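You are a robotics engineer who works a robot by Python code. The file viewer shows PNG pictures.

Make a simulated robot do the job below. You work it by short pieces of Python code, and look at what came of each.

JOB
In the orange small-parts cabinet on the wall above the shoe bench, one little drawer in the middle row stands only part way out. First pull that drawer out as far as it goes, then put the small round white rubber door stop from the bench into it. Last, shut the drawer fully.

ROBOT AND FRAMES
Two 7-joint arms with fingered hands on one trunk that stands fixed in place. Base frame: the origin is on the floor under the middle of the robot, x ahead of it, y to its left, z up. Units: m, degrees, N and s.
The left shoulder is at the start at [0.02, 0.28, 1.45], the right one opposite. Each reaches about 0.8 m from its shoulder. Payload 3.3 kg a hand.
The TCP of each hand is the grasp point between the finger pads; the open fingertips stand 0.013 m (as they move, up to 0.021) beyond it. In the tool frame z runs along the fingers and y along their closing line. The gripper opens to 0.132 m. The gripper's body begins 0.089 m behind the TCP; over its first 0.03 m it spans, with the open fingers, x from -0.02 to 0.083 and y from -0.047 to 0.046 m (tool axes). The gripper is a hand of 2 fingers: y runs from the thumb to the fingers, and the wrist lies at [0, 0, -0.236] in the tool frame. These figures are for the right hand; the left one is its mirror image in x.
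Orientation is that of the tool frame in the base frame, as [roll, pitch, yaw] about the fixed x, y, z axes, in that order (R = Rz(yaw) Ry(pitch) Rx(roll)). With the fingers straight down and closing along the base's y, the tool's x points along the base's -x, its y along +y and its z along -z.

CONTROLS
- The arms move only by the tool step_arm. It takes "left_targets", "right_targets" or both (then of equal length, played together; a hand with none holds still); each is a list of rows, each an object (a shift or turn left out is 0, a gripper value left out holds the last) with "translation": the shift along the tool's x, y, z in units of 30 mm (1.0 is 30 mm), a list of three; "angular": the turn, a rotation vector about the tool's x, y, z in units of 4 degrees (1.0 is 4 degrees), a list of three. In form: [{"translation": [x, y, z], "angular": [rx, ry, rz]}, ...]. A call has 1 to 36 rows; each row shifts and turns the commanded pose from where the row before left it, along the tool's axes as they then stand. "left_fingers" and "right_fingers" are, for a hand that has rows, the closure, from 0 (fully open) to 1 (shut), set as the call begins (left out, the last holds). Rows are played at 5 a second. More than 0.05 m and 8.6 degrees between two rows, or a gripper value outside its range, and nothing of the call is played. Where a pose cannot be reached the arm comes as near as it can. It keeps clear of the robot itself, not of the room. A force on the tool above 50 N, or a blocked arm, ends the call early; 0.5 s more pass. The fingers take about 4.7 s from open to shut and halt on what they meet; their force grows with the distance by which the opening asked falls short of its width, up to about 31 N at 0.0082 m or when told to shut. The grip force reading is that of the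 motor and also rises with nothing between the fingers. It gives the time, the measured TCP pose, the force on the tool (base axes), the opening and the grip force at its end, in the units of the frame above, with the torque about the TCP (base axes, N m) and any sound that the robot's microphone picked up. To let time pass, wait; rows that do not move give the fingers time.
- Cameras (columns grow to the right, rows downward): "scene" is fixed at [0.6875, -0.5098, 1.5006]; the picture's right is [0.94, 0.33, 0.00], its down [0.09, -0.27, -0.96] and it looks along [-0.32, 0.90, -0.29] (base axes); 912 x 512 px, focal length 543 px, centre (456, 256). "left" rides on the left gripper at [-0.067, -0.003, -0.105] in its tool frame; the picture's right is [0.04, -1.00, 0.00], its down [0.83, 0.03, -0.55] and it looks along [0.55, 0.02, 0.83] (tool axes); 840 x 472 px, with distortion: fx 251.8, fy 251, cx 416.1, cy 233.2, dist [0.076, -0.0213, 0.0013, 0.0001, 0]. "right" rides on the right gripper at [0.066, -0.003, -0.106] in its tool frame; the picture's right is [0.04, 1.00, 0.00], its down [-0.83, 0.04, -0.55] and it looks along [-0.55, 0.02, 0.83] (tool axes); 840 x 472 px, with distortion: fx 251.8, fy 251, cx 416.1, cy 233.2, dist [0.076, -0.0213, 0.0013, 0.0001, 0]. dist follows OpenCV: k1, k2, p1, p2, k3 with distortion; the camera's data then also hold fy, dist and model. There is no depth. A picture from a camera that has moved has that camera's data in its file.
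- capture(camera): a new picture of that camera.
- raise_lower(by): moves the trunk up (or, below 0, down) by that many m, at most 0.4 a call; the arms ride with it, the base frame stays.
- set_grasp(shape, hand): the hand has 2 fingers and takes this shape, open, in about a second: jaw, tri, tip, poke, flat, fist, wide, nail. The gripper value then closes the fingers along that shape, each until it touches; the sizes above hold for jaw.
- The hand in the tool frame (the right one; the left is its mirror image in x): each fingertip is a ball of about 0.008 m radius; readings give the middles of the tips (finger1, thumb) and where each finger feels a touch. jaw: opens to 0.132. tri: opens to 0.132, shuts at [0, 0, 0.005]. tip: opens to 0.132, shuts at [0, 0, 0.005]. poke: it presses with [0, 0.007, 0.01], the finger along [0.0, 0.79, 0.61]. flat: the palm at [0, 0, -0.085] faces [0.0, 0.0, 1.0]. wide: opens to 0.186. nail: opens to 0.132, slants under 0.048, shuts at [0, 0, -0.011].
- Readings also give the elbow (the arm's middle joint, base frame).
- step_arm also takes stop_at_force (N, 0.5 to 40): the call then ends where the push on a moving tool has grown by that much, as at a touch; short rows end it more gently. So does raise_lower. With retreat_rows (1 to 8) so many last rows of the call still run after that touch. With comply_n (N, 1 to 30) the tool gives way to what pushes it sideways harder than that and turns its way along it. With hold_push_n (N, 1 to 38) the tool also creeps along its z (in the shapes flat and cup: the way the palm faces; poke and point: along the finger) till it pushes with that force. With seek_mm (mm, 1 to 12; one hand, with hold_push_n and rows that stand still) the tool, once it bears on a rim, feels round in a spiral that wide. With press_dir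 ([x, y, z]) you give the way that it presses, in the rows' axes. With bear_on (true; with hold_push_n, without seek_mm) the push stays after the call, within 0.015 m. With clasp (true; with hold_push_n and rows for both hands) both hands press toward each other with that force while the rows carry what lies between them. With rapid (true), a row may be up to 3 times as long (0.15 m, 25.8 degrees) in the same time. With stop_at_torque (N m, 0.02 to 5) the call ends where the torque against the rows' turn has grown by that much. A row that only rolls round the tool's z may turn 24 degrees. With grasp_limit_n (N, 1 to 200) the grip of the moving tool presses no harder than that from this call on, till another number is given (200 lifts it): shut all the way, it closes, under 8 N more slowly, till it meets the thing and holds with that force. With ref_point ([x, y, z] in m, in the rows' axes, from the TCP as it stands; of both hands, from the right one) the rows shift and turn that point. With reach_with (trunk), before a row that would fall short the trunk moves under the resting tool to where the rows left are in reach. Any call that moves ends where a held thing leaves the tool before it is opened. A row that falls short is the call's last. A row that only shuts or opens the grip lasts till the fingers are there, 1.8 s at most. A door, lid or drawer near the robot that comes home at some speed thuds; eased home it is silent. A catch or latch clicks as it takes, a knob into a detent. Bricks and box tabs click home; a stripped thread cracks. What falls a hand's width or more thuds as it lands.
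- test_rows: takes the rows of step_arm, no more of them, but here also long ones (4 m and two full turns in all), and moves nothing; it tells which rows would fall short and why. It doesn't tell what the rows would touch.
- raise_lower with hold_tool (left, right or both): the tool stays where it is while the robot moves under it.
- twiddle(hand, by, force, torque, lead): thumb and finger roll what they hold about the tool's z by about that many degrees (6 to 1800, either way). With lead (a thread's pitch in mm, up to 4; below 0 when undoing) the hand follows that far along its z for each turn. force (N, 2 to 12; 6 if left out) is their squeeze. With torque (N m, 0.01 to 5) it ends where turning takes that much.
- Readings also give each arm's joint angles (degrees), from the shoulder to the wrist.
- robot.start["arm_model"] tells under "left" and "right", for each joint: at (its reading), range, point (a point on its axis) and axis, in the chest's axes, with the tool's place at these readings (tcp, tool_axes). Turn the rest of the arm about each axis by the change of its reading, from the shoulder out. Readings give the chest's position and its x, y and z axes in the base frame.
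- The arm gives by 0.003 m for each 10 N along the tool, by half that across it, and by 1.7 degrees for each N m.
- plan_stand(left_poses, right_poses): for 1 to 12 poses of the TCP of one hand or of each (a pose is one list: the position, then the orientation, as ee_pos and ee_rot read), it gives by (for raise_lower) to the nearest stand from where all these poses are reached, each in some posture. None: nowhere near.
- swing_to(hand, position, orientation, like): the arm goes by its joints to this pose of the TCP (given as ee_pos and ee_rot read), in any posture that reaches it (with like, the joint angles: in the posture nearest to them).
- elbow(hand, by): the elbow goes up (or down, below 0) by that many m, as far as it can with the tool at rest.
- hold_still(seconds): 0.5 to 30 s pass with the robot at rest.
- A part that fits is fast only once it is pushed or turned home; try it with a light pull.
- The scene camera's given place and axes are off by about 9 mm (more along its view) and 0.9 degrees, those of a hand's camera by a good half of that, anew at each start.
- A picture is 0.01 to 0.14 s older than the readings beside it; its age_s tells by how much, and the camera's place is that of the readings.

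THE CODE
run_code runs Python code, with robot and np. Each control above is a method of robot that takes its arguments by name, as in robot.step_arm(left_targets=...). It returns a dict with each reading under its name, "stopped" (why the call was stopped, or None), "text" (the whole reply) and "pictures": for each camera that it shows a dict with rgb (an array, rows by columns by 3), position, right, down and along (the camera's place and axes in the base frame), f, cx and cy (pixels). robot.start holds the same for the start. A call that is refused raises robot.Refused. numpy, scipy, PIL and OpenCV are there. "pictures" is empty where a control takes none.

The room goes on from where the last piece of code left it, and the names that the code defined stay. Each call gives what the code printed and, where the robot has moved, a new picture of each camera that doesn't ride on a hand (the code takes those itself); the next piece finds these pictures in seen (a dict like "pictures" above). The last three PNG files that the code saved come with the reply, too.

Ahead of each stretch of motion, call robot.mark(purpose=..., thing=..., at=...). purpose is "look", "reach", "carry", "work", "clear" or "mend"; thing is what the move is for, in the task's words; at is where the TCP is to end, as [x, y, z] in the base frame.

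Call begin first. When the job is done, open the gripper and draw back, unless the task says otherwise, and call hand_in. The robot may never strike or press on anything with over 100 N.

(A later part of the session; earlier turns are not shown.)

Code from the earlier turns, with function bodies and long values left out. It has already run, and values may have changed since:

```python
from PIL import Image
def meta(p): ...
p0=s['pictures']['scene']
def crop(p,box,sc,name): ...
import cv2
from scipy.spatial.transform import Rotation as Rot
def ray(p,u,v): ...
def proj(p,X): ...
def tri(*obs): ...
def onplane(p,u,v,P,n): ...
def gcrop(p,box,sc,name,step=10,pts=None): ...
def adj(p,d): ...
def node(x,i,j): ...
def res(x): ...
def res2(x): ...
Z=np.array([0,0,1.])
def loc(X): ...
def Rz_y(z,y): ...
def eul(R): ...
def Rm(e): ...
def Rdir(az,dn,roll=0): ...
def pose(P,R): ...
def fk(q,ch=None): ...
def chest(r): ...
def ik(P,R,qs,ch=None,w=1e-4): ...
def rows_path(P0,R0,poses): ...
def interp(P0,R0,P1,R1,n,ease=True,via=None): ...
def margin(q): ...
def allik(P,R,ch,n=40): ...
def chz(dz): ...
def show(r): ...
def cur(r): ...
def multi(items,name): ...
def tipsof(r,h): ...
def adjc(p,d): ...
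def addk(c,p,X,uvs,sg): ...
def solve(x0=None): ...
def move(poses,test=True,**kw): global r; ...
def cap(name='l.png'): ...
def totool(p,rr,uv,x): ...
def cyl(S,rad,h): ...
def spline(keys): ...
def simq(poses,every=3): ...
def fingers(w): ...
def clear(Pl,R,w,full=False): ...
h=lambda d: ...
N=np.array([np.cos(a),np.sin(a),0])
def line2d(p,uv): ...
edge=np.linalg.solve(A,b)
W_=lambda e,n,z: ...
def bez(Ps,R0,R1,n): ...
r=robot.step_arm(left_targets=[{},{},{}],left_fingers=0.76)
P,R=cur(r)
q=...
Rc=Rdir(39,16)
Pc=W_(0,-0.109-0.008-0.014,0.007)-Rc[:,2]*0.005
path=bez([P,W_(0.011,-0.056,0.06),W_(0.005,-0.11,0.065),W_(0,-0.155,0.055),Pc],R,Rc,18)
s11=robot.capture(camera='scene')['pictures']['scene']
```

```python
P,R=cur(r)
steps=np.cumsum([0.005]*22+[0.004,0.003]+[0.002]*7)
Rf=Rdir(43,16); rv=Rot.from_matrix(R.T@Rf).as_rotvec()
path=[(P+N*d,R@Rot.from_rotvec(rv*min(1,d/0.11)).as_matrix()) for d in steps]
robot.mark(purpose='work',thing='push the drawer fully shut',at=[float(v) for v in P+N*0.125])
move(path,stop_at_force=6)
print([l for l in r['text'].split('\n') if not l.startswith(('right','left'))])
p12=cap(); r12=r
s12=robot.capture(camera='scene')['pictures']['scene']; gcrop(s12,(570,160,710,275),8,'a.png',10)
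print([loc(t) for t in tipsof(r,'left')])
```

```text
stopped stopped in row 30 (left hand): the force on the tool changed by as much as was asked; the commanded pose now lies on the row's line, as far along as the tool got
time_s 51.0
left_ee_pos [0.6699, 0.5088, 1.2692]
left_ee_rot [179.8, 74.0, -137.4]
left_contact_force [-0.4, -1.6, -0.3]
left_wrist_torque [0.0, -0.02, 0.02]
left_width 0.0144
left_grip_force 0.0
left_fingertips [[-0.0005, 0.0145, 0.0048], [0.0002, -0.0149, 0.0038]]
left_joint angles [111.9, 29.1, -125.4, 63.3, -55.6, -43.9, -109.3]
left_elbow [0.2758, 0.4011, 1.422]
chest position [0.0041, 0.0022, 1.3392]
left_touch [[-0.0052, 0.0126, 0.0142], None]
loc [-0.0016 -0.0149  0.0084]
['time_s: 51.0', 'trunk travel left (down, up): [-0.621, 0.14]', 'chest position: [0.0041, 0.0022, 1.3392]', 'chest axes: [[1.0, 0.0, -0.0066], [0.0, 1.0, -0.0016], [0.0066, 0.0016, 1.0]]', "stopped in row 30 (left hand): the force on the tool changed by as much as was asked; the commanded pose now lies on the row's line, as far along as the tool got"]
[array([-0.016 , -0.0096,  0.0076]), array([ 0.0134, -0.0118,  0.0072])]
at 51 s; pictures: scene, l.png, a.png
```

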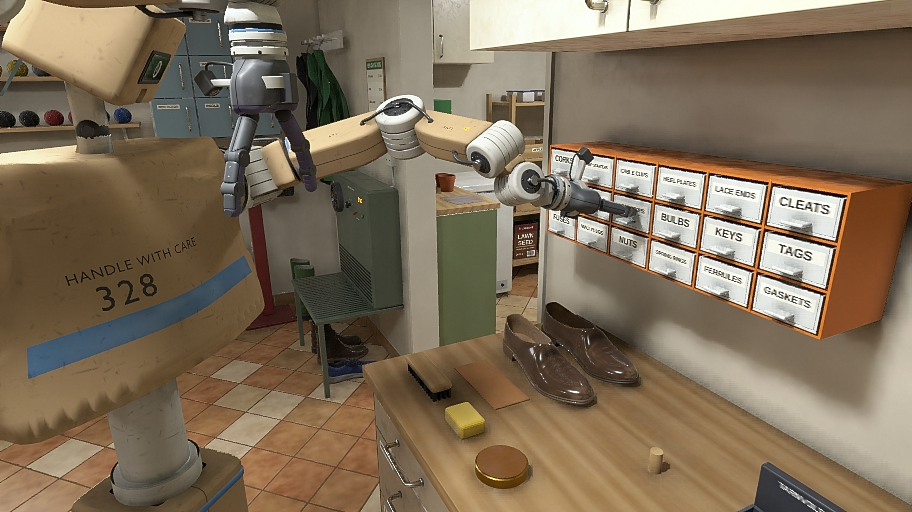

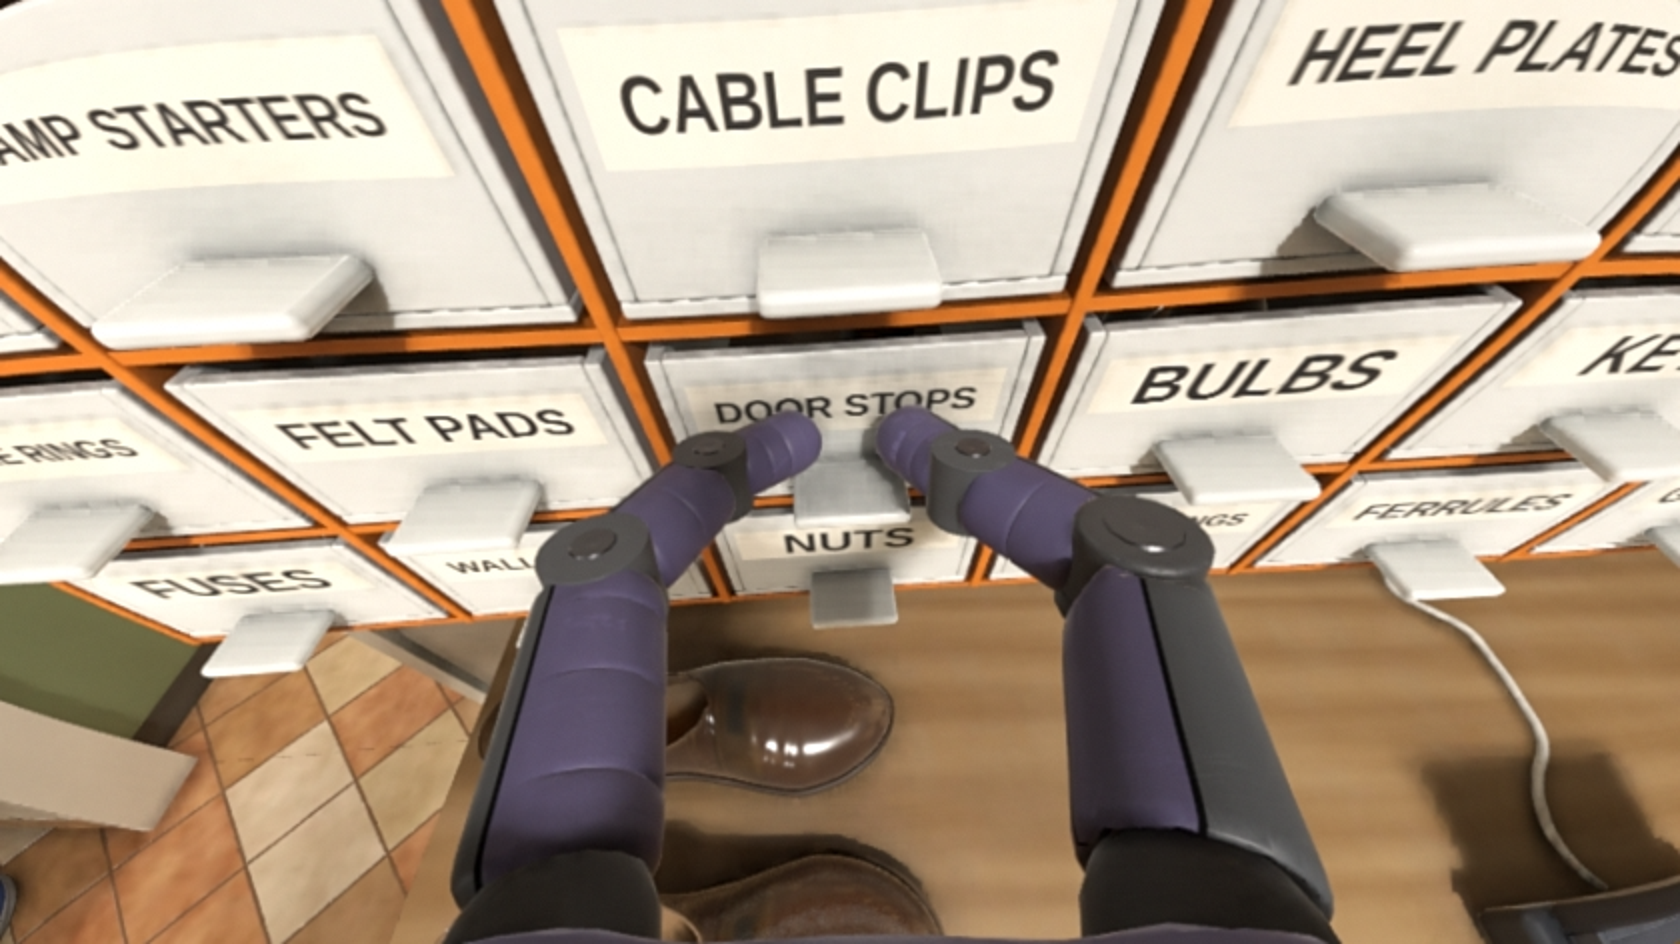

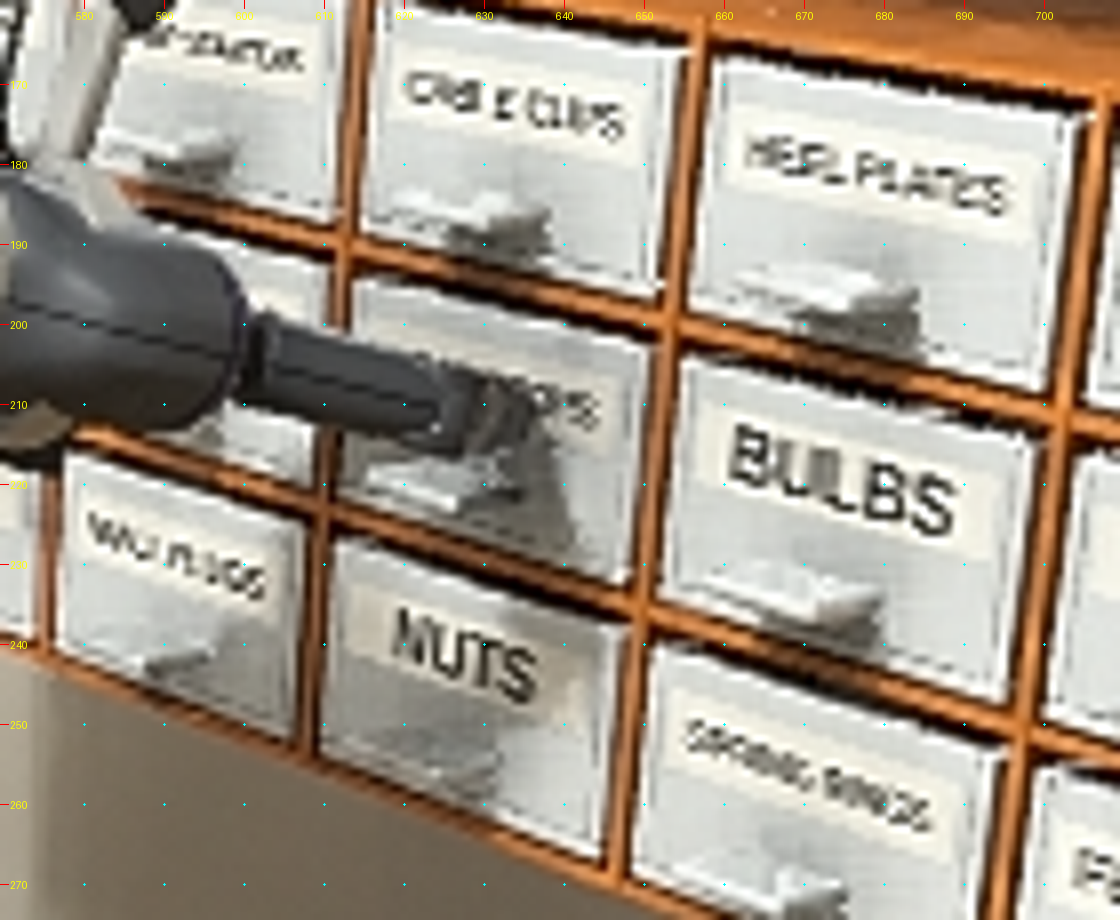

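```python
P,R=cur(r); Pe=P-N*0.15-Z*0.01
robot.mark(purpose='clear',thing='the shut drawer',at=[float(v) for v in Pe])
move(interp(P,R,Pe,Rdir(28,20),18),left_fingers=0.0,grasp_limit_n=200)
p13=cap()
s13=robot.capture(camera='scene')['pictures']['scene']; gcrop(s13,(570,160,710,275),8,'a.png',10)
d=np.abs(cv2.GaussianBlur(s13['rgb'],(3,3),0).astype(int)-cv2.GaussianBlur(p0['rgb'],(3,3),0).astype(int)).max(2); Image.fromarray(np.clip(d*4,0,255).astype('uint8')).save('d.png')
```

```text
stopped None
time_s 55.1
left_ee_pos [0.5643, 0.4034, 1.2597]
left_ee_rot [179.9, 70.0, -151.8]
left_contact_force [-0.3, 0.4, 0.8]
left_wrist_torque [0.02, -0.01, -0.01]
left_width 0.1306
left_grip_force 0.1
left_fingertips [[-0.0002, 0.074, 0.0045], [0.0004, -0.0742, 0.0047]]
left_joint angles [125.1, 34.5, -126.8, 110.7, -79.6, -48.0, -76.3]
left_elbow [0.2364, 0.4271, 1.4676]
chest position [0.0039, 0.0023, 1.3401]
loc [-0.0015 -0.1641 -0.0011]
at 55 s; pictures: scene, l.png, a.png, d.png
```

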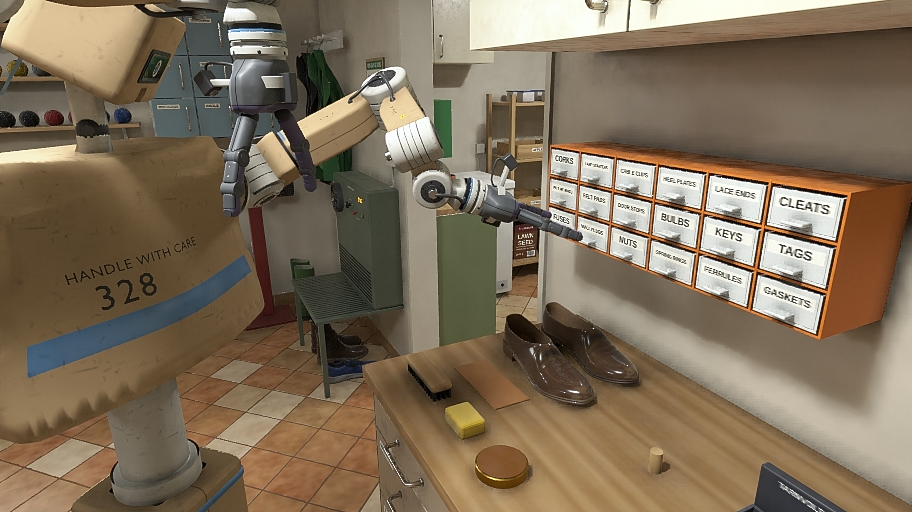

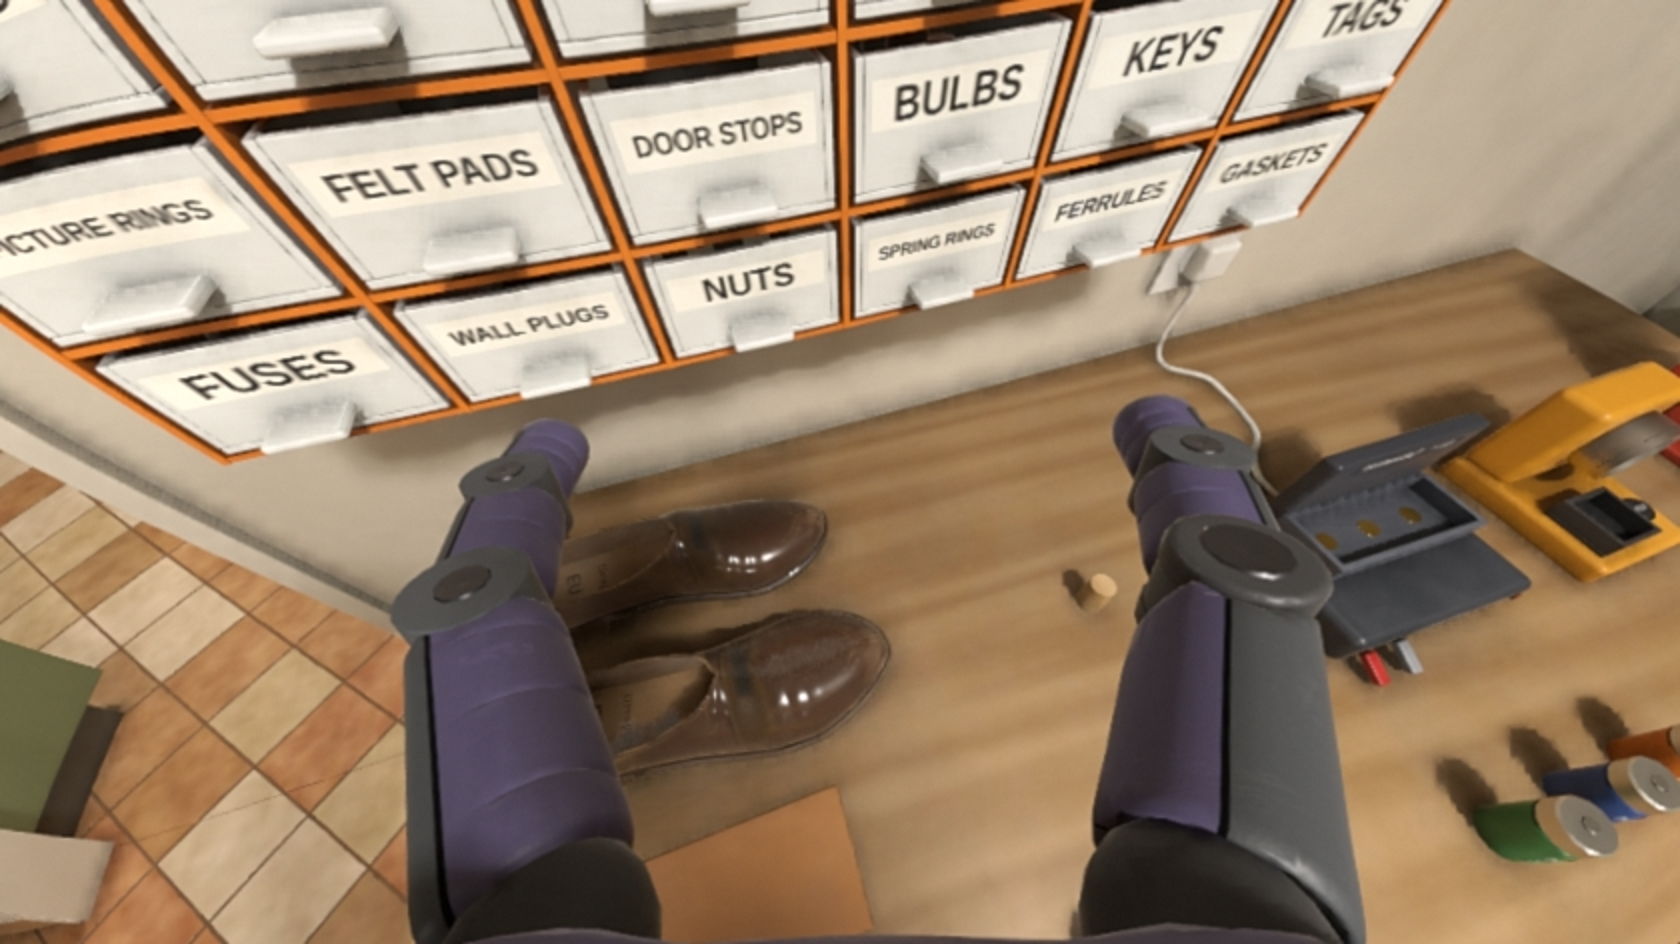

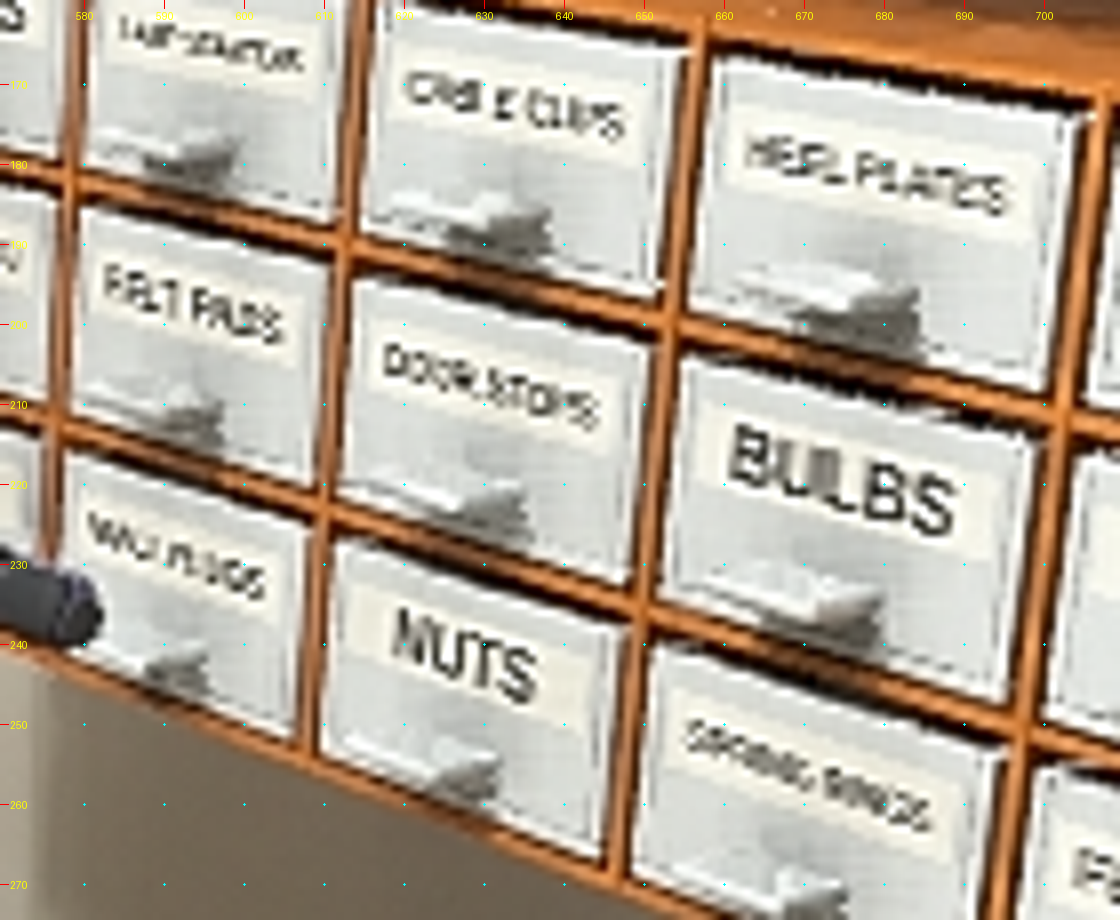

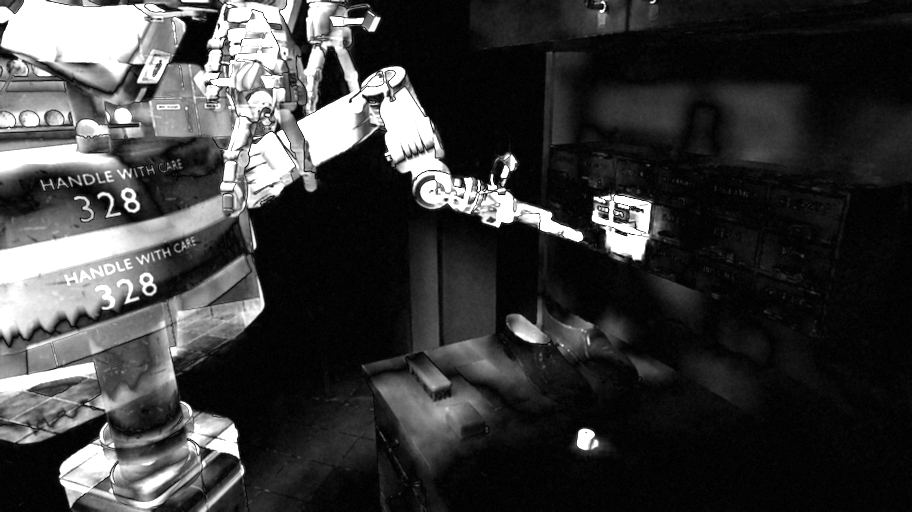

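Request:
hand_in()

```text
Handed in.
```

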